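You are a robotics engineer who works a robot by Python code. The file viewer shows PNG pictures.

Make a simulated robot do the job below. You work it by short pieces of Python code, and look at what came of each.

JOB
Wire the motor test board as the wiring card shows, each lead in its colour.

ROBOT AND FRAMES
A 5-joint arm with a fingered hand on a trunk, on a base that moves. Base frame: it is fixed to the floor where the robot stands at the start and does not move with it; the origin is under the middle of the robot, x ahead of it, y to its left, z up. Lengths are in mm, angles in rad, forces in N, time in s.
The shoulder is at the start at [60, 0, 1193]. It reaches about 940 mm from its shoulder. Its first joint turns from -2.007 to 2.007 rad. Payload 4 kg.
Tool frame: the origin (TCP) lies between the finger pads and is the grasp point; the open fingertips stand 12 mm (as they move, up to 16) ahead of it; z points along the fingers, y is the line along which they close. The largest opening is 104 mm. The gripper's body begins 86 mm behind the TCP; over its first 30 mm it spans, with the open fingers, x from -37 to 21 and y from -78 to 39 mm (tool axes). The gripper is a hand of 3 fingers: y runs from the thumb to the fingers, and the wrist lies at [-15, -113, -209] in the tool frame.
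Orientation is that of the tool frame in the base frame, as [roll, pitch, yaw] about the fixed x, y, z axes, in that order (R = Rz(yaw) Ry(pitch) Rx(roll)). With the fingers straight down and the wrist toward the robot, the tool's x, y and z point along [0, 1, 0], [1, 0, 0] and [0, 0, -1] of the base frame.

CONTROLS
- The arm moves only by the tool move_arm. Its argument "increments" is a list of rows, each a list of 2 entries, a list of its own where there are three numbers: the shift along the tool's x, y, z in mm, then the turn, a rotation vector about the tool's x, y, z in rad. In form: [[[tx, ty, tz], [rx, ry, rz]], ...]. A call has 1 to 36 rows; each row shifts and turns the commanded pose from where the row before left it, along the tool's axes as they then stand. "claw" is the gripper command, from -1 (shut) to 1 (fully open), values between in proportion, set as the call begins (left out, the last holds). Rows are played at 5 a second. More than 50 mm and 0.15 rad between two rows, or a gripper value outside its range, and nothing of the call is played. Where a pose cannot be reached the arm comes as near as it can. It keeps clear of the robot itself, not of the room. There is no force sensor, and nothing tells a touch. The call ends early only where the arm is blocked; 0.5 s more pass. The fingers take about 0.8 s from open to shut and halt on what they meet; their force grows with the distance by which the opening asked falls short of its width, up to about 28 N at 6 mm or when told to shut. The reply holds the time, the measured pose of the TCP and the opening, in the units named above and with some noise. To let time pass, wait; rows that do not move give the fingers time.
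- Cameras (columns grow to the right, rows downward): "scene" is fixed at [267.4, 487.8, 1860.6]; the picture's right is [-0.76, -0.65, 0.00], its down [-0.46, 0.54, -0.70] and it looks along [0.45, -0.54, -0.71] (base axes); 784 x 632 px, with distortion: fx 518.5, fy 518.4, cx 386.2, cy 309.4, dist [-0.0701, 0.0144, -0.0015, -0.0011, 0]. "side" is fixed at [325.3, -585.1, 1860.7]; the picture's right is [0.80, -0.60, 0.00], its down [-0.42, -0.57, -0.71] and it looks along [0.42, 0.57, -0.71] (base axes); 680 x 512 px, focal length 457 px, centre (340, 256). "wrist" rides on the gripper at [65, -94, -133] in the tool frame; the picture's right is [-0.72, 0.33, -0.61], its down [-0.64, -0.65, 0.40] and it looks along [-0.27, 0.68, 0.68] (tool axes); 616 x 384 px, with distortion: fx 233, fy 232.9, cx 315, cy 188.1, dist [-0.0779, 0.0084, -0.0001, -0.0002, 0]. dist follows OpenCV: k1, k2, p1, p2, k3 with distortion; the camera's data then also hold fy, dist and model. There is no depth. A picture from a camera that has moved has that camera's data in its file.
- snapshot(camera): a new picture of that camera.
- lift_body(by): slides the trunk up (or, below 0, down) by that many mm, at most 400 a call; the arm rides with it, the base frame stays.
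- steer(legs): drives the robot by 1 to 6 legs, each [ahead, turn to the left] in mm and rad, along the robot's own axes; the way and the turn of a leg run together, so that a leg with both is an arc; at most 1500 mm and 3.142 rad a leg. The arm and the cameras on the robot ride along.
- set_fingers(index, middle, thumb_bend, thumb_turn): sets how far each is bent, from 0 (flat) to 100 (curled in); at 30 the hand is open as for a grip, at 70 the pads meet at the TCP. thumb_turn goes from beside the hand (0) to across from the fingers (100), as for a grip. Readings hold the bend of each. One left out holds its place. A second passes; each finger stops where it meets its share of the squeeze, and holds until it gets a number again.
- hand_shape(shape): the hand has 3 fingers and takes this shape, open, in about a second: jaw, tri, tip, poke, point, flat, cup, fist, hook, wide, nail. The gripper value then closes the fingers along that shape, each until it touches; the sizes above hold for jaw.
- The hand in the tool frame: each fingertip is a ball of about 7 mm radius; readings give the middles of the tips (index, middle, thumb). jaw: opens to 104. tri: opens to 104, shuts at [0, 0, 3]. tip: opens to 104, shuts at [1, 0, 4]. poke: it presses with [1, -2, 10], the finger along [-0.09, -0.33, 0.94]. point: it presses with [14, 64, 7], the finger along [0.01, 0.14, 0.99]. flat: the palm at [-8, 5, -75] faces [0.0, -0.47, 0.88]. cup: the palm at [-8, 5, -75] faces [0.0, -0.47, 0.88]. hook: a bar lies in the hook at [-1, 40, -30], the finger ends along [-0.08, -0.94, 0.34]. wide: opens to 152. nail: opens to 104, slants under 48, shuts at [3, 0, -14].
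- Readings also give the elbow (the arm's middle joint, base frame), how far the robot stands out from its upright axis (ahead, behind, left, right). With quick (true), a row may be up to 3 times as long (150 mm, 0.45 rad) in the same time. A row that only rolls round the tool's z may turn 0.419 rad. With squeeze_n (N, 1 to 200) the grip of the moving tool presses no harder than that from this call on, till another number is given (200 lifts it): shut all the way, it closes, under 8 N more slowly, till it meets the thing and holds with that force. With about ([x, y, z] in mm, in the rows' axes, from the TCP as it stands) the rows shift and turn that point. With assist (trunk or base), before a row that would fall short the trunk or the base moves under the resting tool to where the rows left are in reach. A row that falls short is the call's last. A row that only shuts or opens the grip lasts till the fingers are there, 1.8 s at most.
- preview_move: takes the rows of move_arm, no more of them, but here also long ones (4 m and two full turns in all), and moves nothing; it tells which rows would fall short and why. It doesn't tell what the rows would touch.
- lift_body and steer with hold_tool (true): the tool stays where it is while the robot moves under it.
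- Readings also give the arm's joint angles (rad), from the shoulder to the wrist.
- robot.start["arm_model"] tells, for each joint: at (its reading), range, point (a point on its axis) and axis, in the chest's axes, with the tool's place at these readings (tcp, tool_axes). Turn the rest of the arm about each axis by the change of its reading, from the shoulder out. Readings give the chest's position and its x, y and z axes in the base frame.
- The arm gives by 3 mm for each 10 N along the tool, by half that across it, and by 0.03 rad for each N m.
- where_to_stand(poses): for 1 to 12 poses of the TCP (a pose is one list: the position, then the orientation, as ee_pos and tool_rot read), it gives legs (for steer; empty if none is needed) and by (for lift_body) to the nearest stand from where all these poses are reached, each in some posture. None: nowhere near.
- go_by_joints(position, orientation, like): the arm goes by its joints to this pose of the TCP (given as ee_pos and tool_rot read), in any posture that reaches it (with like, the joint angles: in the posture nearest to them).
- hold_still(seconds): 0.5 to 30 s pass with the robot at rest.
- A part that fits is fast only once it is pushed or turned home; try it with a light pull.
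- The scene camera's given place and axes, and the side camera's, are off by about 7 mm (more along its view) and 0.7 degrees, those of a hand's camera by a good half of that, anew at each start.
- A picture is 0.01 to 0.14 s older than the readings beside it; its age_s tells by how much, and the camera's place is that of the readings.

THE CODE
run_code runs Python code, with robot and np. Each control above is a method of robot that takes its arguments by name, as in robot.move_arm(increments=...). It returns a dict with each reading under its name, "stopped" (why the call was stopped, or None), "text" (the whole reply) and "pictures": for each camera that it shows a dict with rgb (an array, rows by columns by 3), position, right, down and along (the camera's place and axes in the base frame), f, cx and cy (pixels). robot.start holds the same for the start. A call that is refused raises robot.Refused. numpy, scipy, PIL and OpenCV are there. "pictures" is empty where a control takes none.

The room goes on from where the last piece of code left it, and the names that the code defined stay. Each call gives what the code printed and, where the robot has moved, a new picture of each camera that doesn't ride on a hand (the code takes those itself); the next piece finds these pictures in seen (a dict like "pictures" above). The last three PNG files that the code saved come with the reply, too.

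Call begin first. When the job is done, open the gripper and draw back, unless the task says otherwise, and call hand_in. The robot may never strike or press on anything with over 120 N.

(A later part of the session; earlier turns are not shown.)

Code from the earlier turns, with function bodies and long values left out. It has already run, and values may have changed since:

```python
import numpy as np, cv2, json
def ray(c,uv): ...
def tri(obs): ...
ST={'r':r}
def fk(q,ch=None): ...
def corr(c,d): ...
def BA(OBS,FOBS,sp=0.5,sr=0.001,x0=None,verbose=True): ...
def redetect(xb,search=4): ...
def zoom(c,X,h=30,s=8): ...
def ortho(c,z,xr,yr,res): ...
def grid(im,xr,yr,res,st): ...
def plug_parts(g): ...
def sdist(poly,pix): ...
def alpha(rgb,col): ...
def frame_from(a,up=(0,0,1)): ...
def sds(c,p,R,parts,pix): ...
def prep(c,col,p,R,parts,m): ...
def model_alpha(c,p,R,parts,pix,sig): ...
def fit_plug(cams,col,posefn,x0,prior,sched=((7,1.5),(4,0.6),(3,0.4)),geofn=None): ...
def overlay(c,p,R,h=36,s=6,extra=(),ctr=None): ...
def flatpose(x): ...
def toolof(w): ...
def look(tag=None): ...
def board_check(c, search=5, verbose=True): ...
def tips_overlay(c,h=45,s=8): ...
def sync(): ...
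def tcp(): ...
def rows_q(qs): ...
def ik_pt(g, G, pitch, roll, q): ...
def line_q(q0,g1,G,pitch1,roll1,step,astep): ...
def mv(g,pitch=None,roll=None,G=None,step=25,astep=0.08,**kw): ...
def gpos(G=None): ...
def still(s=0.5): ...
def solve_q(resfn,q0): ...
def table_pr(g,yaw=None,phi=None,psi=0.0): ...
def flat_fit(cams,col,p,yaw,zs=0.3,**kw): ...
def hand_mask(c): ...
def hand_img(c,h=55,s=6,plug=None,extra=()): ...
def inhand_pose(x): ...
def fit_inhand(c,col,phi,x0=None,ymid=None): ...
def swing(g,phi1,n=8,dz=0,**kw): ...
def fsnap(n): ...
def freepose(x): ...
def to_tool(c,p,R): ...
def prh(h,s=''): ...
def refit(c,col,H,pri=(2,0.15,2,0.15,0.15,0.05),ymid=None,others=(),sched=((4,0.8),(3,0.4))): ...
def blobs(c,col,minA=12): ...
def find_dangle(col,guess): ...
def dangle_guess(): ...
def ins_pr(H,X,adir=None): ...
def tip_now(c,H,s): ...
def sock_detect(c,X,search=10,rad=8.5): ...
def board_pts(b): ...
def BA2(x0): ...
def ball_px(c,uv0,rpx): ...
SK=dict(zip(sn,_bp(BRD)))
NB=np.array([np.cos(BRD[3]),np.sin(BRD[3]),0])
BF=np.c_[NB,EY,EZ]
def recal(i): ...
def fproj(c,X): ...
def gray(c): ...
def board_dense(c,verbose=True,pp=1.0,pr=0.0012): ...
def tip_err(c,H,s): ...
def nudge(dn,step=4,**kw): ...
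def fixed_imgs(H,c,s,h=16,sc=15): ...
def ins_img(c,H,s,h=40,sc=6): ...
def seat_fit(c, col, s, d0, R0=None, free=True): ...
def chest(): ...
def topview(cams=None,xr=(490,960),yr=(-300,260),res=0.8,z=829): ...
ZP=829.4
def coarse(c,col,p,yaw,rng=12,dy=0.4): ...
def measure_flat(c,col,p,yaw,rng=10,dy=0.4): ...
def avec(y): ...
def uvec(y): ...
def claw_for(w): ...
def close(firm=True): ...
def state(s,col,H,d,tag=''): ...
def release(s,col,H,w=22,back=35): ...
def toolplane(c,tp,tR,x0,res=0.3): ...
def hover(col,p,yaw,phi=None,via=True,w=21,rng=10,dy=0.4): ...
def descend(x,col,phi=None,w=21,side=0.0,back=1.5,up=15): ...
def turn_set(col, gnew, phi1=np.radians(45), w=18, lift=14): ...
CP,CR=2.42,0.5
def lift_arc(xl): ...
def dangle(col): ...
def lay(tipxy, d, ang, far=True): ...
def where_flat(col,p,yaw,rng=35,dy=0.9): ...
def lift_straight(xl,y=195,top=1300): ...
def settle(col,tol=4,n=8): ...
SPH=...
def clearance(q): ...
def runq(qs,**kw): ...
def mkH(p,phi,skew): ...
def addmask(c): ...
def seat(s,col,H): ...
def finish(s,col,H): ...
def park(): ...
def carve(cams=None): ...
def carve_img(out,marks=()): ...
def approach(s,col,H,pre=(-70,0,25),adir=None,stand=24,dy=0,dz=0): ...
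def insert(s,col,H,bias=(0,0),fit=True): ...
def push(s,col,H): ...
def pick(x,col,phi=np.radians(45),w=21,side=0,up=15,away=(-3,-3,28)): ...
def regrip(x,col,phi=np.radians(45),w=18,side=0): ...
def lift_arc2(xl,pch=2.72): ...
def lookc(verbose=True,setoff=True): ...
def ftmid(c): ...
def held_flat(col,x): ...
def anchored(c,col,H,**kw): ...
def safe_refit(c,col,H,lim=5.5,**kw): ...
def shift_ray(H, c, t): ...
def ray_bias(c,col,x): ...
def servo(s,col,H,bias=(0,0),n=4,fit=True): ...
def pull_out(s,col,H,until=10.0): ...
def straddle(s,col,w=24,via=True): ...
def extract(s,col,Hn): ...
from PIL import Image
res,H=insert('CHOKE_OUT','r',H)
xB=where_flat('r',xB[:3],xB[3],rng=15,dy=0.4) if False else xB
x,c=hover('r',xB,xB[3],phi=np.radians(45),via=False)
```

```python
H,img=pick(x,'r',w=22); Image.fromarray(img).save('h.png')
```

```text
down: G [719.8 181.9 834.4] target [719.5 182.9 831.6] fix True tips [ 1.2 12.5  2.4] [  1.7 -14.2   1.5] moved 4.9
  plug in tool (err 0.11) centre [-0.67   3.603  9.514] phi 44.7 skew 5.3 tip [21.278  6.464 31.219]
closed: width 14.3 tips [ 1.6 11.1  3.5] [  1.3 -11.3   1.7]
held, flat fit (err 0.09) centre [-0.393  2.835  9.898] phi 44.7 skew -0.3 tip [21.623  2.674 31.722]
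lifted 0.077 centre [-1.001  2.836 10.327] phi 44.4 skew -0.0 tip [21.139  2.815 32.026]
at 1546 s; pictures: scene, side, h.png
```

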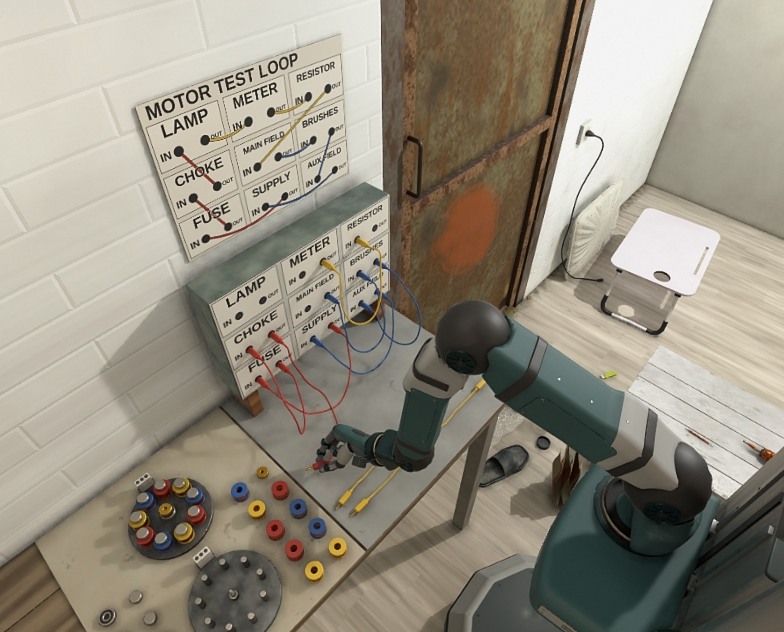

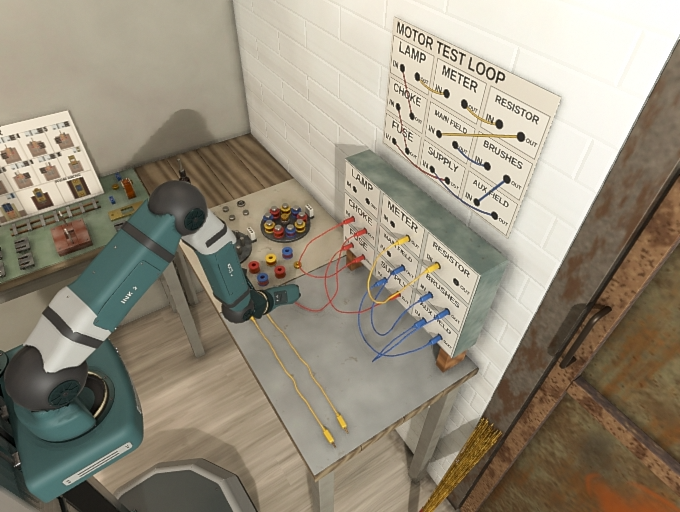

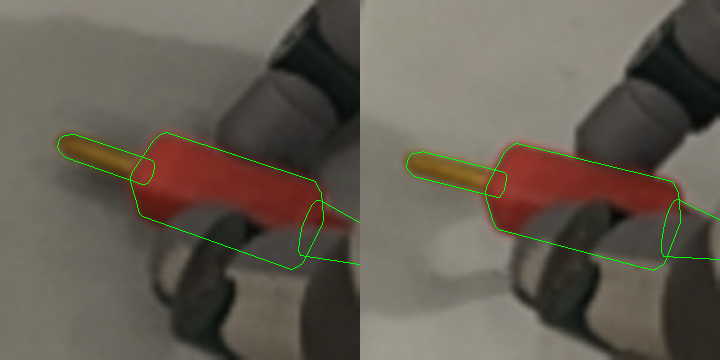

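```python
mv((715,178,930),step=12); mv((720,170,1050),step=15); mv((750,160,1150),step=15)
c,H=approach('LAMP_IN','r',H,pre=(-75,0,25))
Image.fromarray(c['rgb']).resize((1232,768)).save('h.png')
```

```text
anchor: by width -4.8, by height -0.5
refit 0.091 centre [0.284 1.468 8.403] phi 45.8 skew 2.1 tip [21.864  2.605 30.63 ]
(array([-23.906,   1.288,   1.558]), array([ 0.015, -2.691])) True
at 1562 s; pictures: scene, side, f.png, h.png
```

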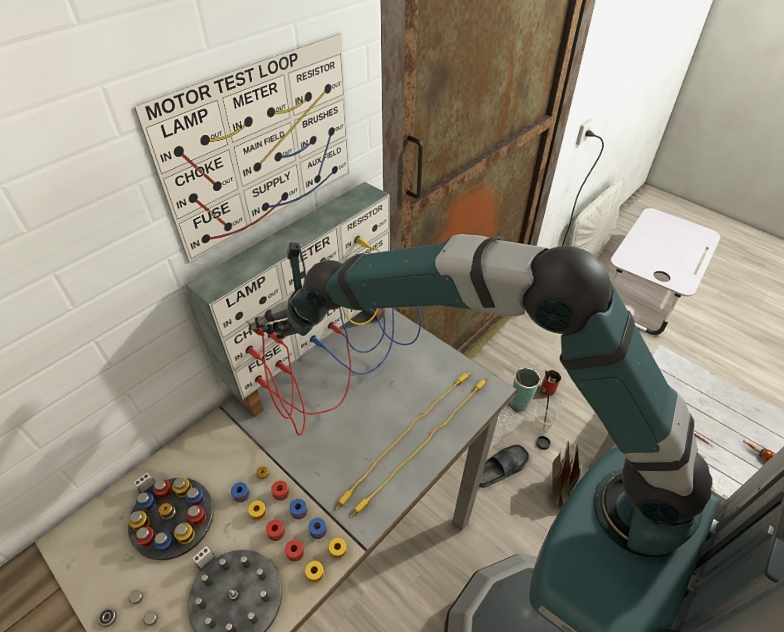

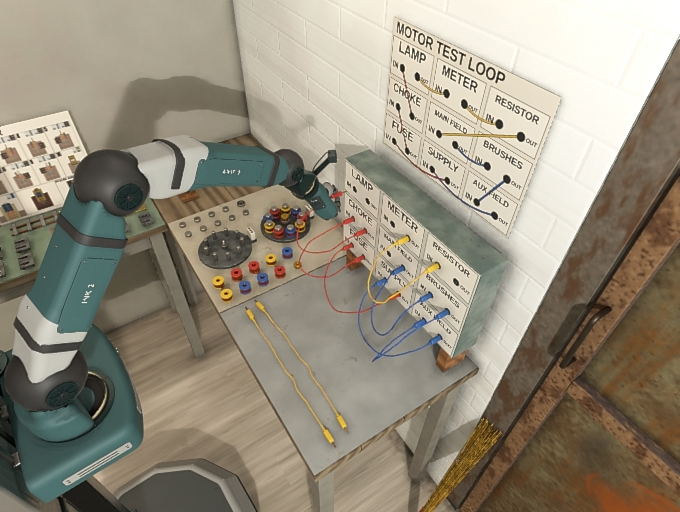

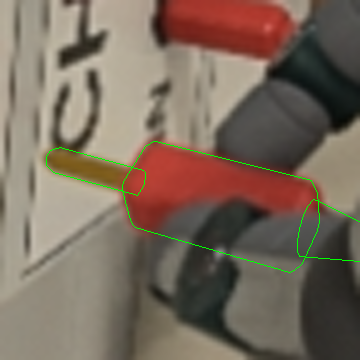

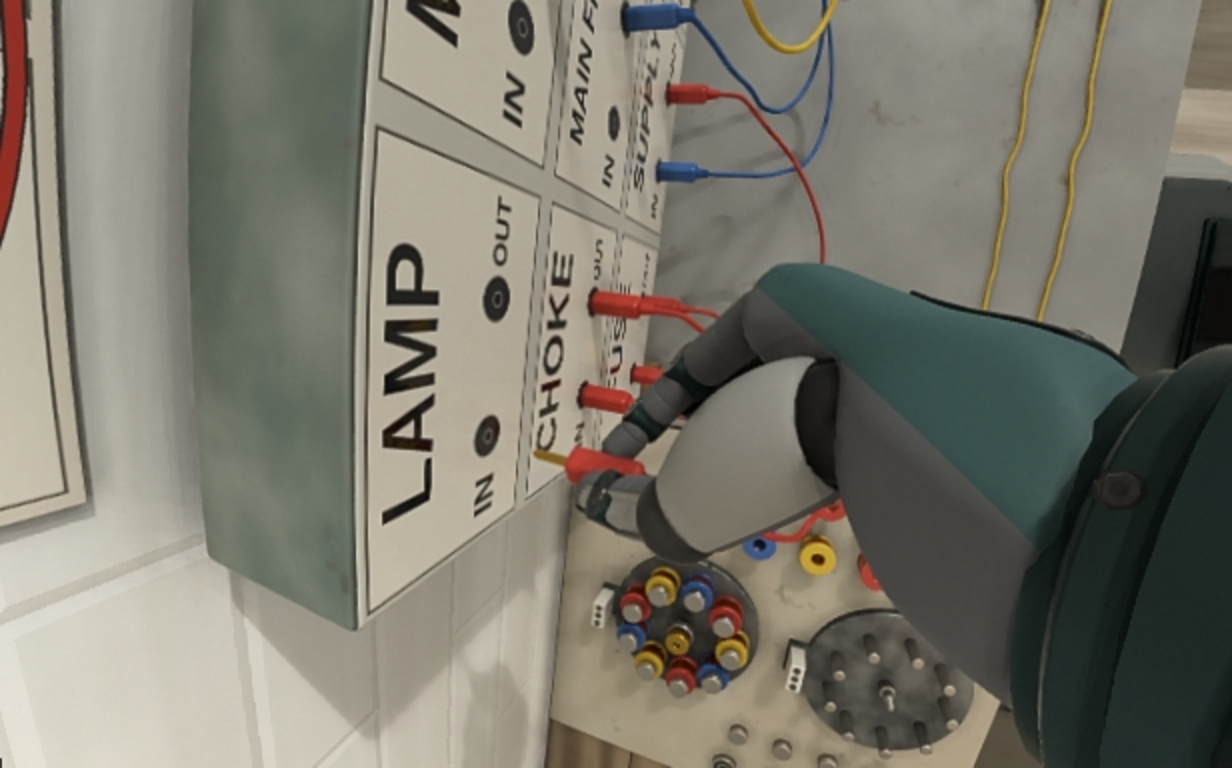

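```python
res,H=insert('LAMP_IN','r',H)
```

```text
close fit 0.082 centre [0.276 1.48  8.419] phi 46.8 skew 2.4 tip [21.475  2.766 31.001]
  change [-0.   0.4 -0.4] px [0.3 0.3]
servo [-7.8 -1.  -1.6] [-0.  -0.5] True
servo [-5.   0.3  1.2] [-0.  -0.5] True
servo [-3.9 -0.6 -0.6] [-0.  -0.4] True
enter hand [ 4.5 -0.8 -0.1] cmd [ 4.  -0.7 -0.3] w 12.5 seat: depth 4.3 side 0.0 yaw 0.9 pitch -0.0 err 0.088
push hand [ 6.8 -1.  -0.3] cmd [ 8.  -0.7 -0.6] w 10.3 seat: depth 6.0 side -0.1 yaw 2.0 pitch -0.1 err 0.098
push hand [11.2 -1.  -1.1] cmd [12.5 -0.8 -0.9] w 10.3 seat: depth 10.1 side -0.1 yaw 2.3 pitch -0.0 err 0.087
push hand [12.5 -1.3 -0.9] cmd [17.  -0.8 -1.2] w 10.2 seat: depth 11.0 side -0.2 yaw 2.5 pitch -0.1 err 0.092
push hand [13.9 -0.9 -0.8] cmd [19.5 -0.8 -1.4] w 10.3 seat: depth 12.4 side -0.1 yaw 1.9 pitch -0.0 err 0.092
push hand [17.3 -0.8 -0.7] cmd [20.9 -0.8 -1.5] w 10.3 seat: depth 17.9 side -0.3 yaw 1.6 pitch -0.0 err 0.120
home
at hand [17.3 -0.8 -0.8] cmd [20.9 -0.8 -1.5] w 10.3 seat: depth 18.0 side -0.3 yaw 1.7 pitch -0.0 err 0.123
press hand [17.7 -0.9 -0.8] cmd [22.9 -0.9 -1.6] w 10.3 seat: depth 18.0 side -0.4 yaw 1.5 pitch 0.0 err 0.113
pull hand [15.7 -0.2 -1.8] cmd [14.2 -0.8 -1.6] w 10.3 seat: depth 18.4 side -0.2 yaw 1.2 pitch 0.1 err 0.135
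press hand [17.5 -0.7 -1.5] cmd [21.9 -0.9 -1.6] w 10.3 seat: depth 17.8 side -0.4 yaw 1.4 pitch 0.0 err 0.120
seat: depth 17.8 side -0.4 yaw 0.9 pitch 0.2 err 0.104
seat: depth 17.4 side -0.3 yaw 0.7 pitch 0.3 err 0.106
RESULT LAMP_IN done
at 1586 s; pictures: scene, side, a.png
```

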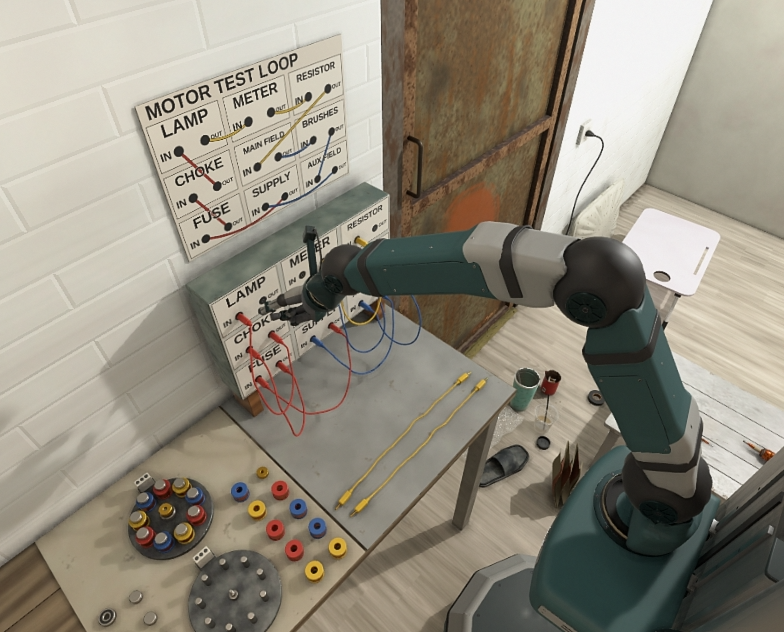

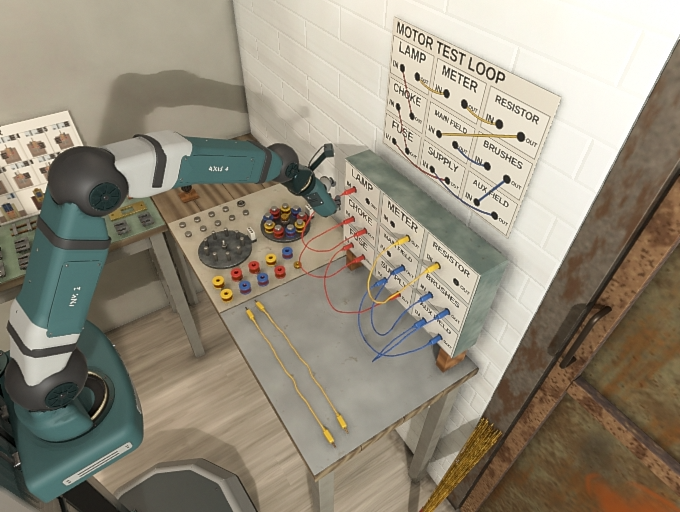

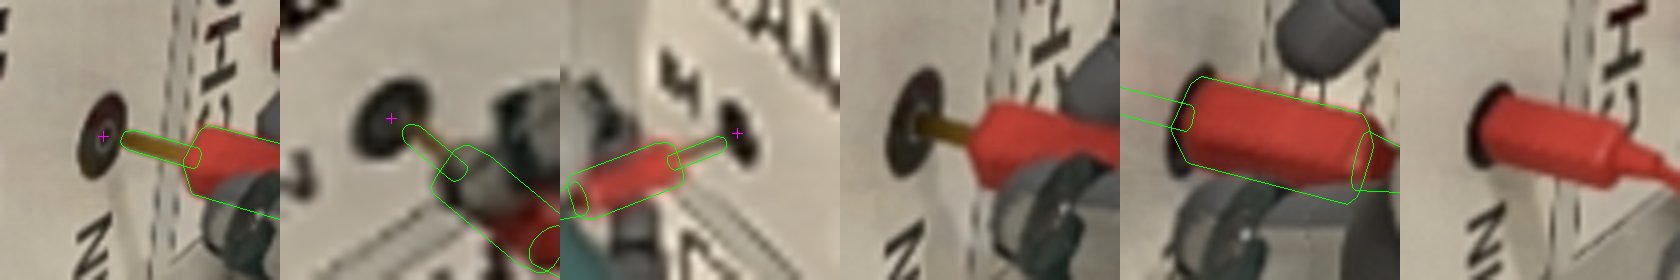

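```python
mv(gpos()+[-60,0,50]); mv((660,150,1150),2.3,0.6); still(1)
sc=fsnap('scene'); sd=fsnap('side')
i1,o1=zoom(sc,SK['METER_OUT']+[-60,0,-80],110,4); i2,o2=zoom(sd,SK['METER_OUT']+[-60,0,-80],110,4)
print(o1,o2)
Image.fromarray(np.hstack([i1,i2])).save('z.png')
print({k:v.round(1) for k,v in SK.items()})
```

```text
[236 190] [275 162]
{'LAMP_IN': array([ 929.5,  145.7, 1145.2]), 'LAMP_OUT': array([ 925.9,   88.2, 1145.2]), 'METER_IN': array([ 919.6,  -14. , 1145.2]), 'METER_OUT': array([ 916. ,  -71.5, 1145.2]), 'RES_IN': array([ 909.7, -173.7, 1145.2]), 'RES_OUT': array([ 906.1, -231.2, 1145.2]), 'CHOKE_IN': array([ 929.5,  145.7, 1045.2]), 'CHOKE_OUT': array([ 925.9,   88.2, 1045.2]), 'MAIN_IN': array([ 919.6,  -14. , 1045.2]), 'MAIN_OUT': array([ 916. ,  -71.5, 1045.2]), 'BRUSH_IN': array([ 909.7, -173.7, 1045.2]), 'BRUSH_OUT': array([ 906.1, -231.2, 1045.2]), 'FUSE_IN': array([929.5, 145.7, 945.2]), 'FUSE_OUT': array([925.9,  88.2, 945.2]), 'SUPPLY_IN': array([919.6, -14. , 945.2]), 'SUPPLY_OUT': array([916. , -71.5, 945.2]), 'AUX_IN': array([ 909.7, -173.7,  945.2]), 'AUX_OUT': array([ 906.1, -231.2,  945.2])}
at 1594 s; pictures: scene, side, z.png
```

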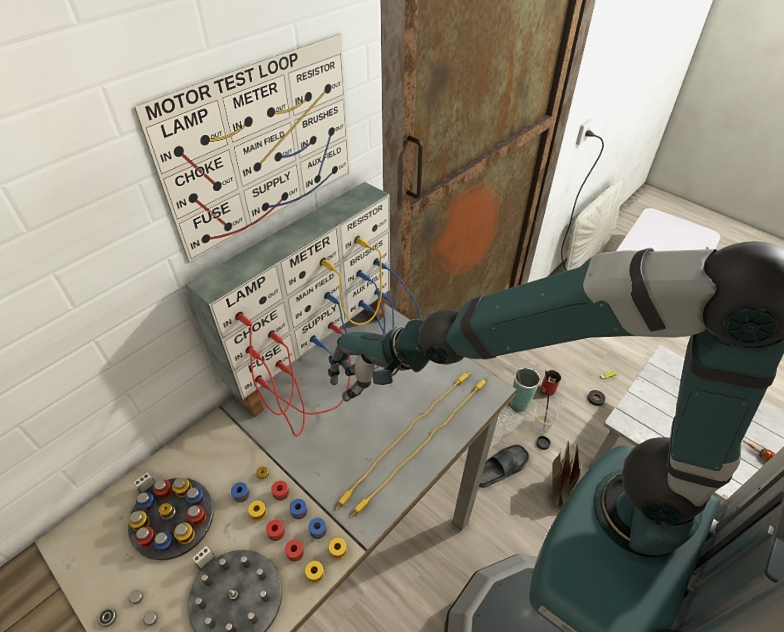

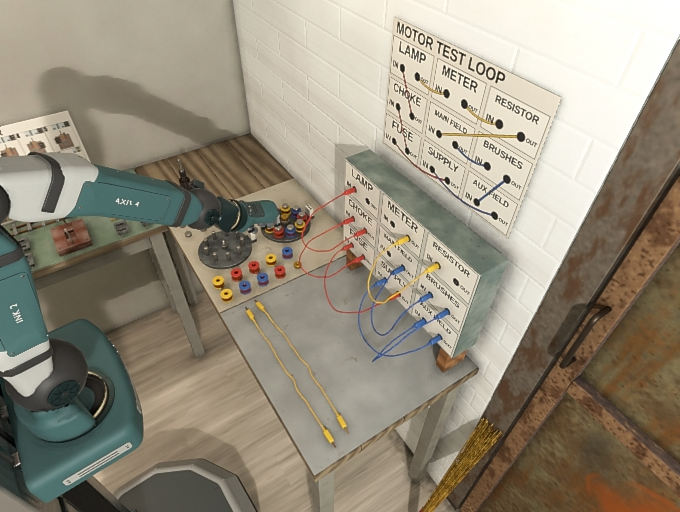

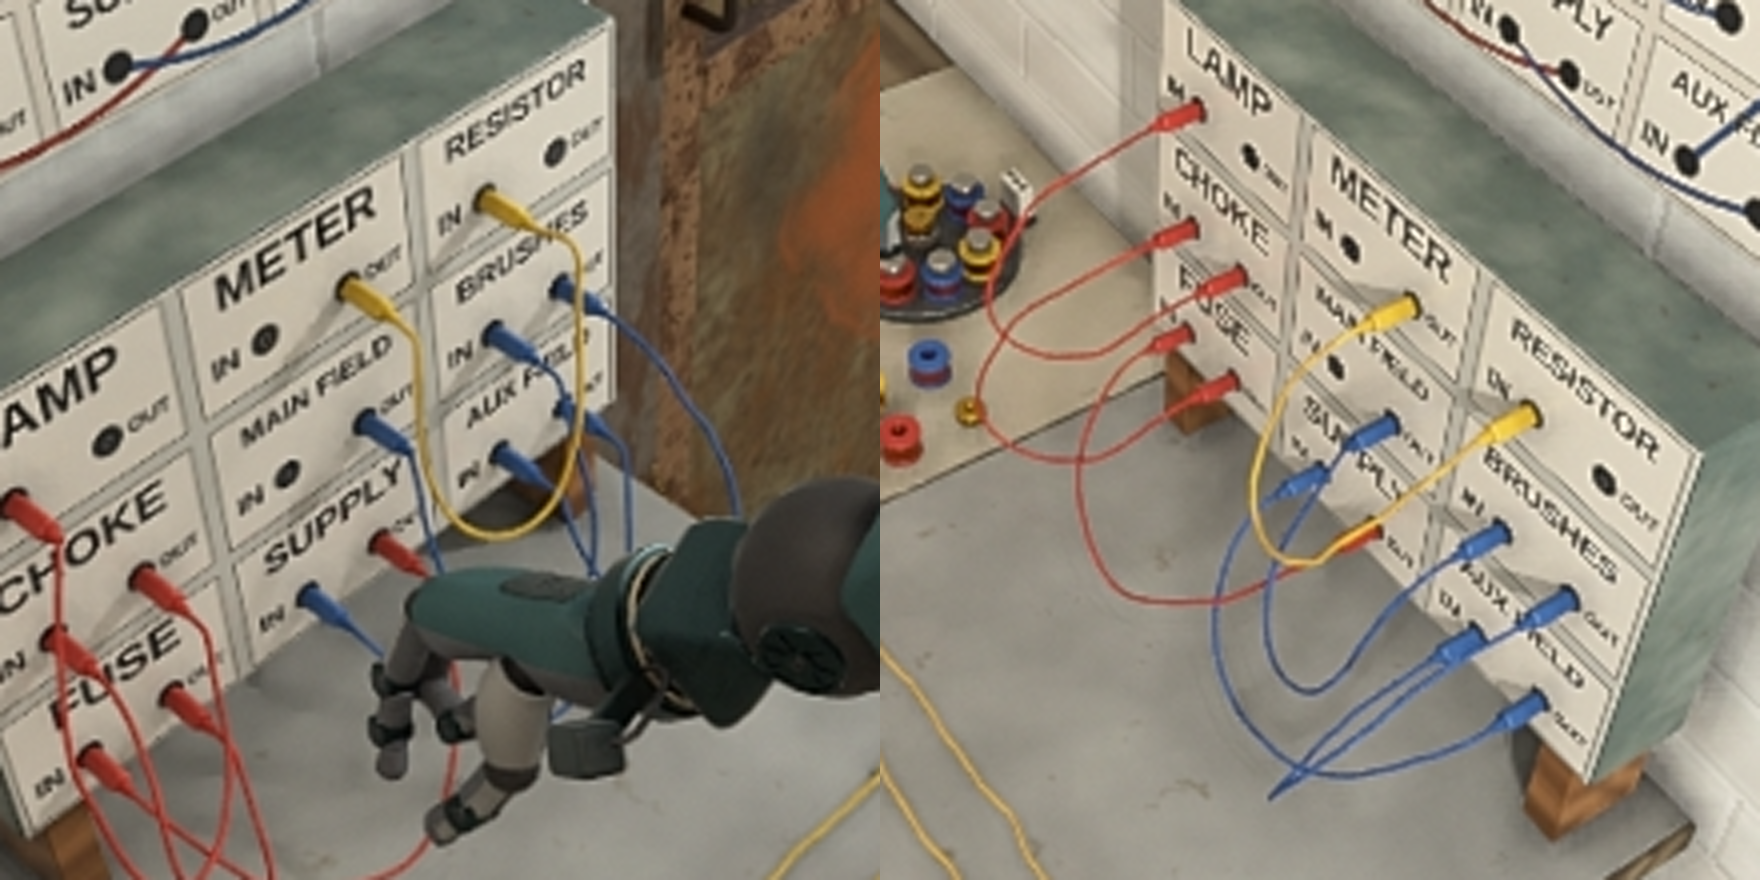

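```python
from scipy.interpolate import splprep, splev
def dens(P,n=120):
    P=np.array(P,float); t,u=splprep(P.T,s=0,k=3); return np.array(splev(np.linspace(0,1,n),t)).T
def curve3d(P1,P2,c1,c2,n=60):
    A=dens(P1,n); B=dens(P2,3*n)
    ra=np.array([ray(c1,p) for p in A]); rb=np.array([ray(c2,p) for p in B]); bl=c2['position']-c1['position']
    nn=np.cross(ra[:,None],rb[None]); E=np.abs(nn@bl)/np.linalg.norm(nn,axis=2)
    D=np.full(E.shape,1e9); D[0,0]=E[0,0]; bk=np.zeros(E.shape,int)
    for i in range(1,n):
        for j in range(3*n):
            lo=max(0,j-9); k=lo+np.argmin(D[i-1,lo:j+1]+0.05*((j-np.arange(lo,j+1))-3)**2); D[i,j]=D[i-1,k]+0.05*(j-k-3)**2+E[i,j]; bk[i,j]=k
    j=3*n-1; js=[j]
    for i in range(n-1,0,-1): j=bk[i,j]; js.append(j)
    js=js[::-1]; return np.array([tri([(c1,A[i]),(c2,B[js[i]])])[0] for i in range(n)])
P1=np.array([(392,315),(413,345),(420,400),(422,460),(440,510),(470,533),(500,538),(540,522),(568,480),(578,420),(579,350),(579,290),(575,250),(555,233),(530,222)])/4+o1-0.5
P2=(np.array([(1365,325),(1320,350),(1285,385),(1263,440),(1255,495),(1265,535),(1290,560),(1315,560),(1350,535),(1400,495),(1450,460),(1485,438)])-[880,0])/4+o2-0.5
LY=curve3d(P1,P2,sc,sd); print(LY[::4].round(0), np.linalg.norm(np.diff(LY,axis=0),axis=1).sum())
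Hn=mkH(np.array([0,1.5,8.4]),np.radians(44),0)
def handat(s,dn=16.5):
    X=SK[s]+dn*NB; pi_,ro_,ok=ins_pr(Hn,X); q,_=ik_pt(X,Hn['tip'],pi_,ro_,ST['qc']); p,R=fk(q); return p+ST['off'],R,q
p,R,q=handat('MAIN_IN'); print(q,R.round(2)); print(np.c_[p+SPH[:,:3]@R.T,SPH[:,3]].round(0)); print(SPH)
Xs=p+SPH[:,:3]@R.T; dd_=np.linalg.norm(LY[:,None]-Xs[None],axis=2)-SPH[:,3]; print(dd_.min(1)[::3].round(0))
```

```text
[[ 882.  -69. 1146.]
 [ 859.  -62. 1137.]
 [ 849.  -53. 1118.]
 [ 844.  -45. 1095.]
 [ 838.  -42. 1068.]
 [ 828.  -48. 1041.]
 [ 815.  -65. 1022.]
 [ 808.  -91. 1016.]
 [ 799. -106. 1036.]
 [ 806. -127. 1048.]
 [ 813. -138. 1070.]
 [ 820. -148. 1092.]
 [ 828. -157. 1113.]
 [ 836. -168. 1135.]
 [ 853. -173. 1147.]] 391.8047567574805
[0.053 0.751 1.47  0.332 2.107] [[ 0.69 -0.04  0.73]
 [-0.55 -0.69  0.48]
 [ 0.48 -0.73 -0.49]]
[[ 851.  -51. 1215.   22.]
 [ 828.  -50. 1208.   12.]
 [ 790.  -32. 1157.   38.]
 [ 742.  -31. 1229.   52.]
 [ 802.  -29. 1123.   18.]
 [ 822.  -44. 1136.   18.]
 [ 825.  -64. 1061.   13.]
 [ 844.  -79. 1074.   13.]
 [ 866.  -46. 1036.   10.]
 [ 864.  -20. 1097.   11.]
 [ 842.  -37. 1108.   14.]]
[[  65.   -94.  -133.    22. ]
 [  45.   -88.  -146.    12. ]
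 [ -15.   -62.  -140.    38. ]
 [ -15.  -113.  -209.    52. ]
 [ -25.   -40.  -112.    18. ]
 [   3.   -40.  -112.    18. ]
 [ -20.    28.   -82.    13. ]
 [   8.    28.   -82.    13. ]
 [ -13.    32.   -31.     9.5]
 [   0.   -30.   -50.    11. ]
 [   0.   -25.   -80.    14. ]]
[ 48.  28.  17.   1.   2.  16.  10.  16.  27.  42.  41.  47.  54.  54.  57.  65.  76.  89. 103. 107.]
at 1594 s; pictures: none, as the robot has not moved
```

```python
mv((640,170,980),2.45,0.4)
x,c=hover('y',(637,193.4),np.radians(93),via=True)
Image.fromarray(c['rgb']).resize((1232,768)).save('h.png')
```

```text
flat plug [637.106 193.543] yaw 94.1 score 1.37 err 0.109
fix False aligned phi 12.2 True hand yaw at 45: 65.1
at 1599 s; pictures: scene, side, h.png
```

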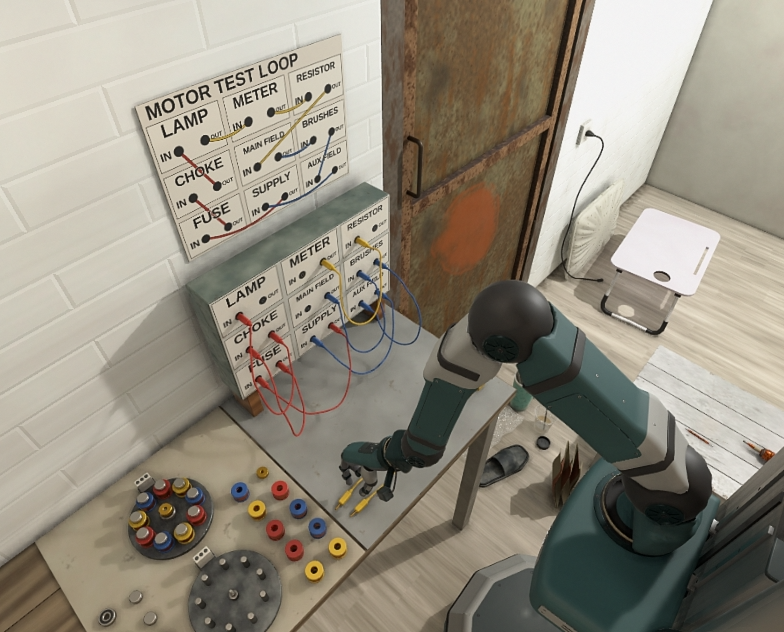

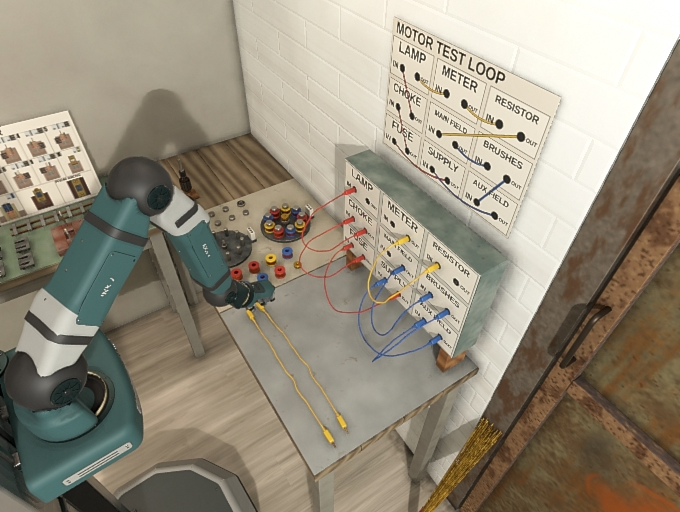

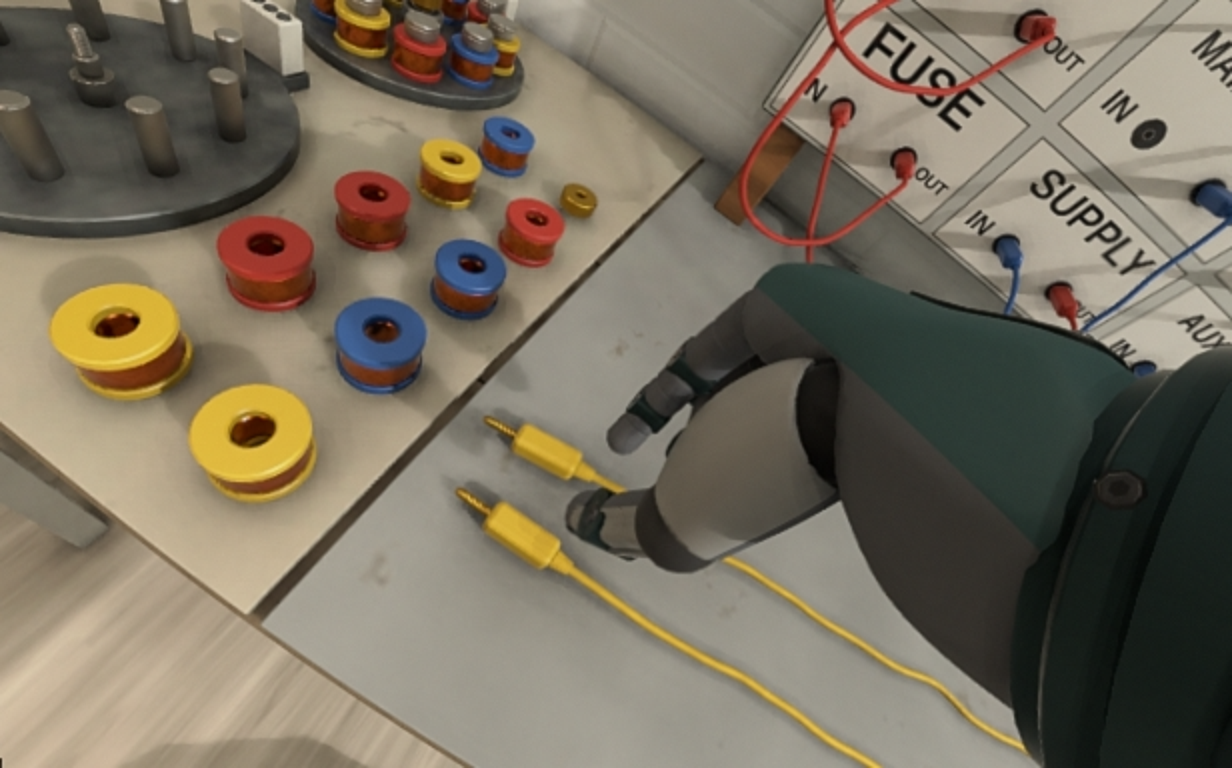

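```python
c1,h,x=descend(x,'y',phi=np.radians(15),w=20); close(); 
x2,c2=turn_set('y',(668,183))
Image.fromarray(np.hstack([hand_img(c1,h=40,s=6,plug=h['world']),hand_img(c2,h=40,s=6,plug=flatpose(x2))])).save('h.png')
```

```text
down: G [637.4 192.3 833.3] target [637.3 191.9 831.6] fix False tips [-0.4 17.1  4. ] [  1.1 -18.    2.7] moved 0.3
  plug in tool (err 0.12) centre [0.004 1.045 7.31 ] phi 14.8 skew -5.4 tip [29.84  -1.865 15.203]
closed: width 6.7 tips [ 1.5 10.6  4.1] [  0.3 -11.4   3.3]
flat plug [669.112 185.776] yaw 71.3 score 1.33 err 0.097
hand yaw 63.1
at 1613 s; pictures: scene, side, h.png
```

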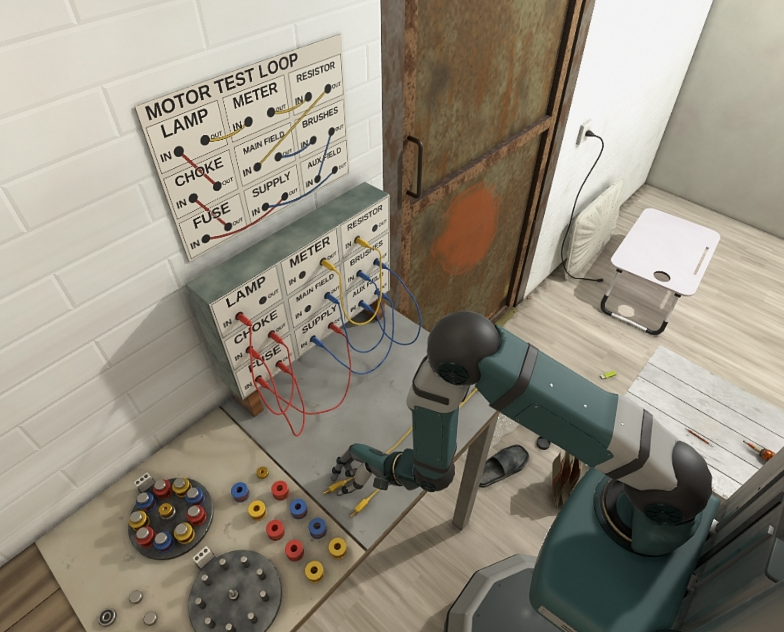

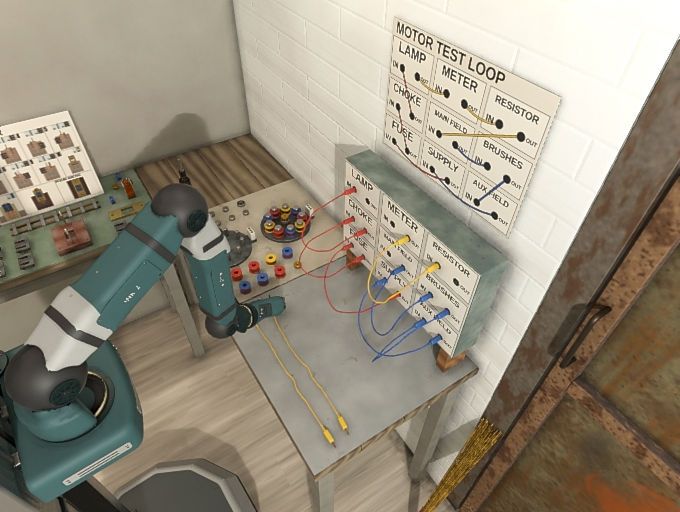

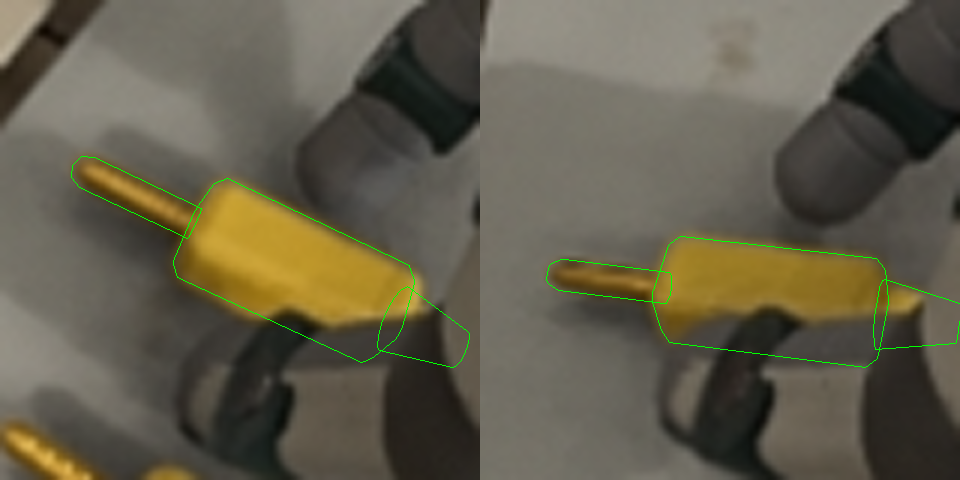

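```python
H,img=regrip(x2,'y'); Image.fromarray(img).save('h.png')
```

```text
down: G [668.1 185.7 831.4] target [668.6 184.4 831.6] fix False tips [ 0.8 10.9  3.3] [  0.3 -11.6   2.3] moved 5.8
  plug in tool (err 0.11) centre [-0.06   0.969  5.9  ] phi 44.8 skew -7.6 tip [21.725 -3.156 27.565]
closed: width 14.8 tips [ 1.1 11.5  2.5] [  1.5 -10.2   1.4]
held, flat fit (err 0.14) centre [-0.023  1.686  6.091] phi 44.8 skew -6.4 tip [21.822 -1.746 27.817]
lifted 0.088 centre [-0.97   1.671  7.417] phi 47.9 skew -4.3 tip [19.758 -0.652 30.35 ]
at 1621 s; pictures: scene, side, h.png
```

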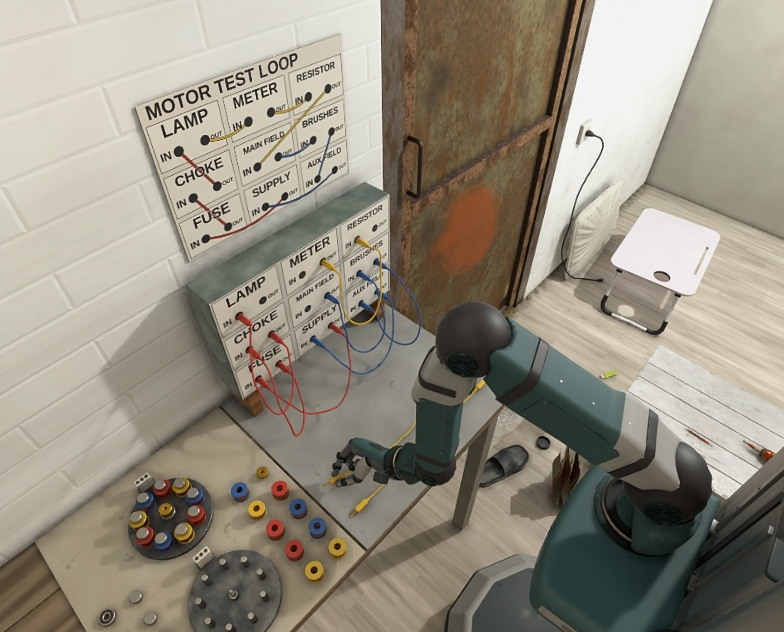

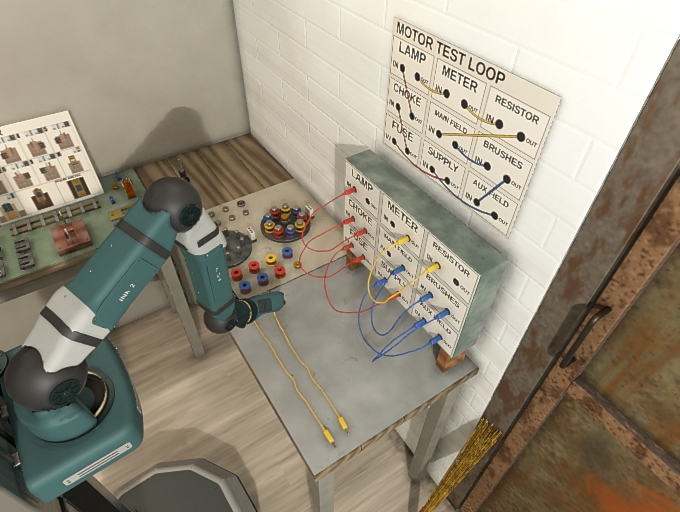

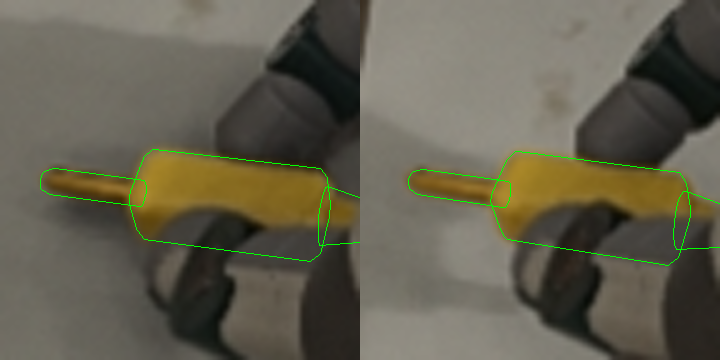

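```python
lift_arc2(632,2.55)
mv((700,100,1300),CP,CR,step=12); mv((738,155,1300),step=5)
d=settle('y')
```

```text
dangling [735.   98.6 930.6] spread 0.3 waits 1 offset [  -3.   -56.4 -369.4]
at 1654 s; pictures: scene, side
```

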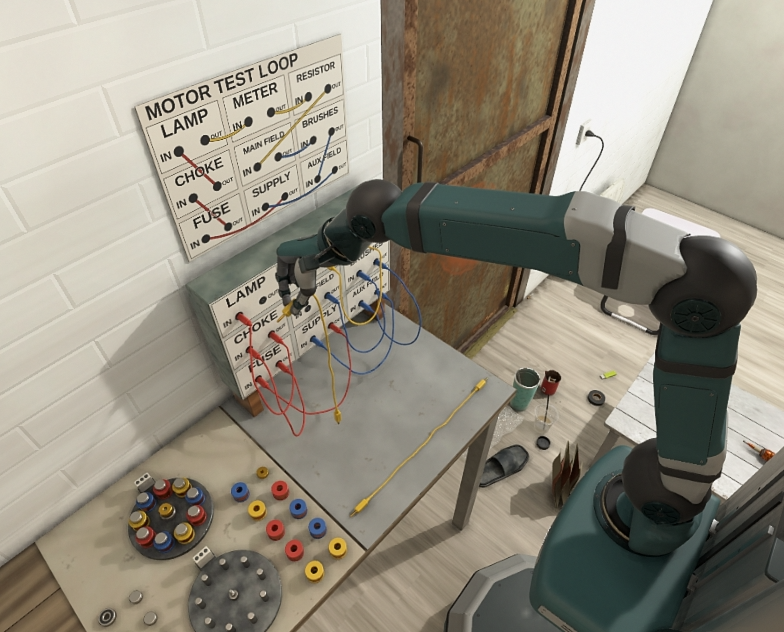

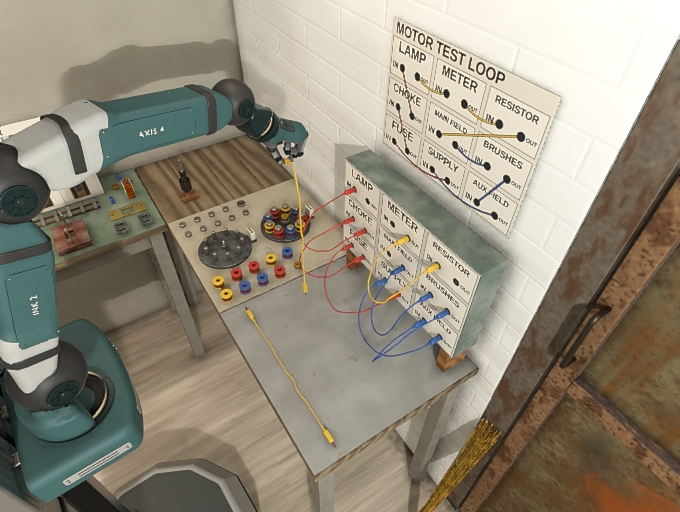

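```python
lay((742,103),d,np.radians(-121))
print(gpos())
xB=where_flat('y',np.array([722,80,ZP]),np.radians(52))
pi_,ro_,ok=ins_pr(H,SK['MAIN_IN']-14*NB)
mv(SK['MAIN_IN']+BF@np.array([-130,25,50.]),pi_,ro_,G=H['tip'],step=15,astep=0.06); still(1)
c=lookc(False)
Image.fromarray(c['rgb']).resize((1232,768)).save('h.png')
```

```text
[ 667.715   30.805 1103.31 ]
scene [722.  70.] yaw 59 score 1.15
side [724.  72.] yaw 55 score 1.18
at 1676 s; pictures: scene, side, h.png
```

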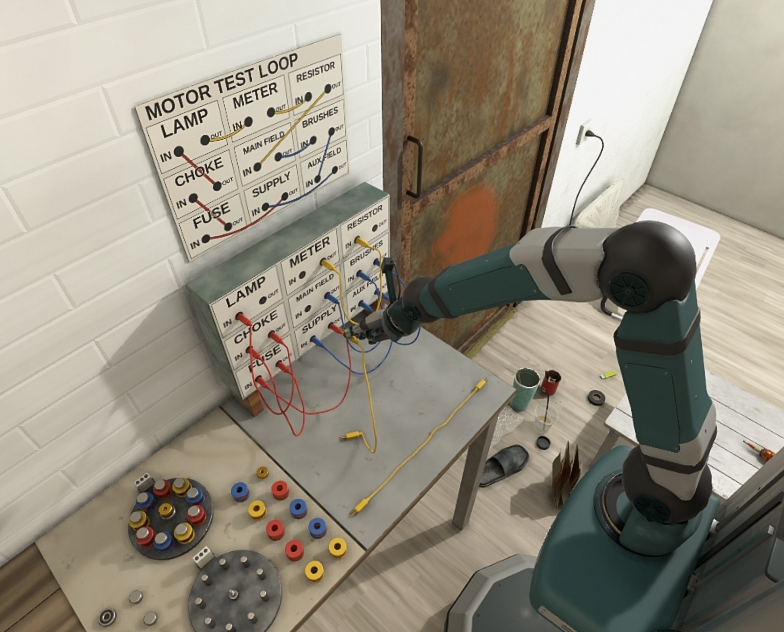

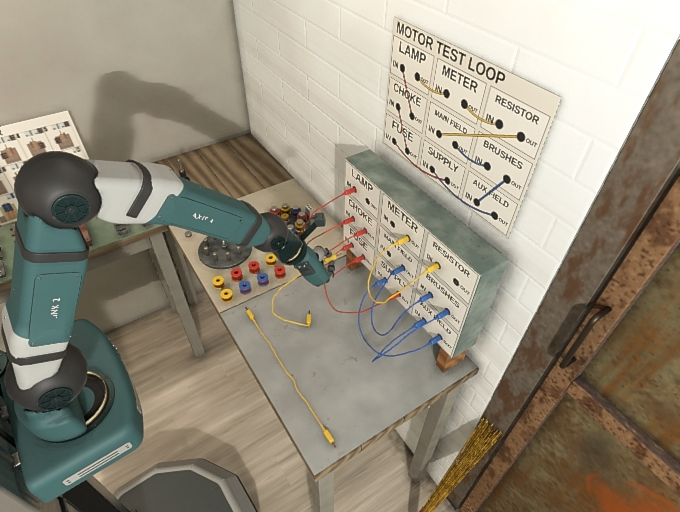

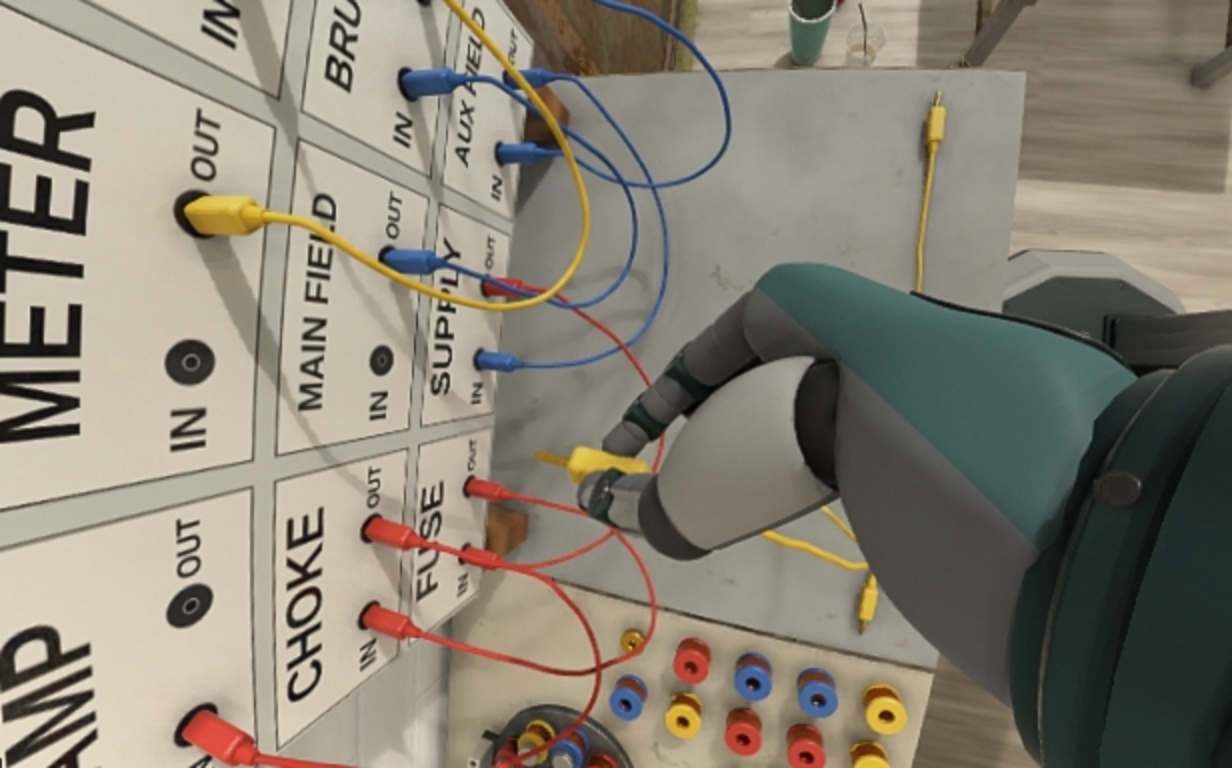

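```python
c,H=approach('MAIN_IN','y',H,pre=(-70,25,20),dy=18)
still(1); c=lookc(False)
Image.fromarray(c['rgb']).resize((1232,768)).save('h.png')
```

```text
anchor: by width -0.3, by height 0.3
refit 0.125 centre [0.009 1.678 7.235] phi 44.8 skew -1.4 tip [21.987  0.932 29.084]
(array([-22.66 ,  13.287,   0.502]), array([-3.039, -0.529])) True
at 1683 s; pictures: scene, side, f.png, h.png
```

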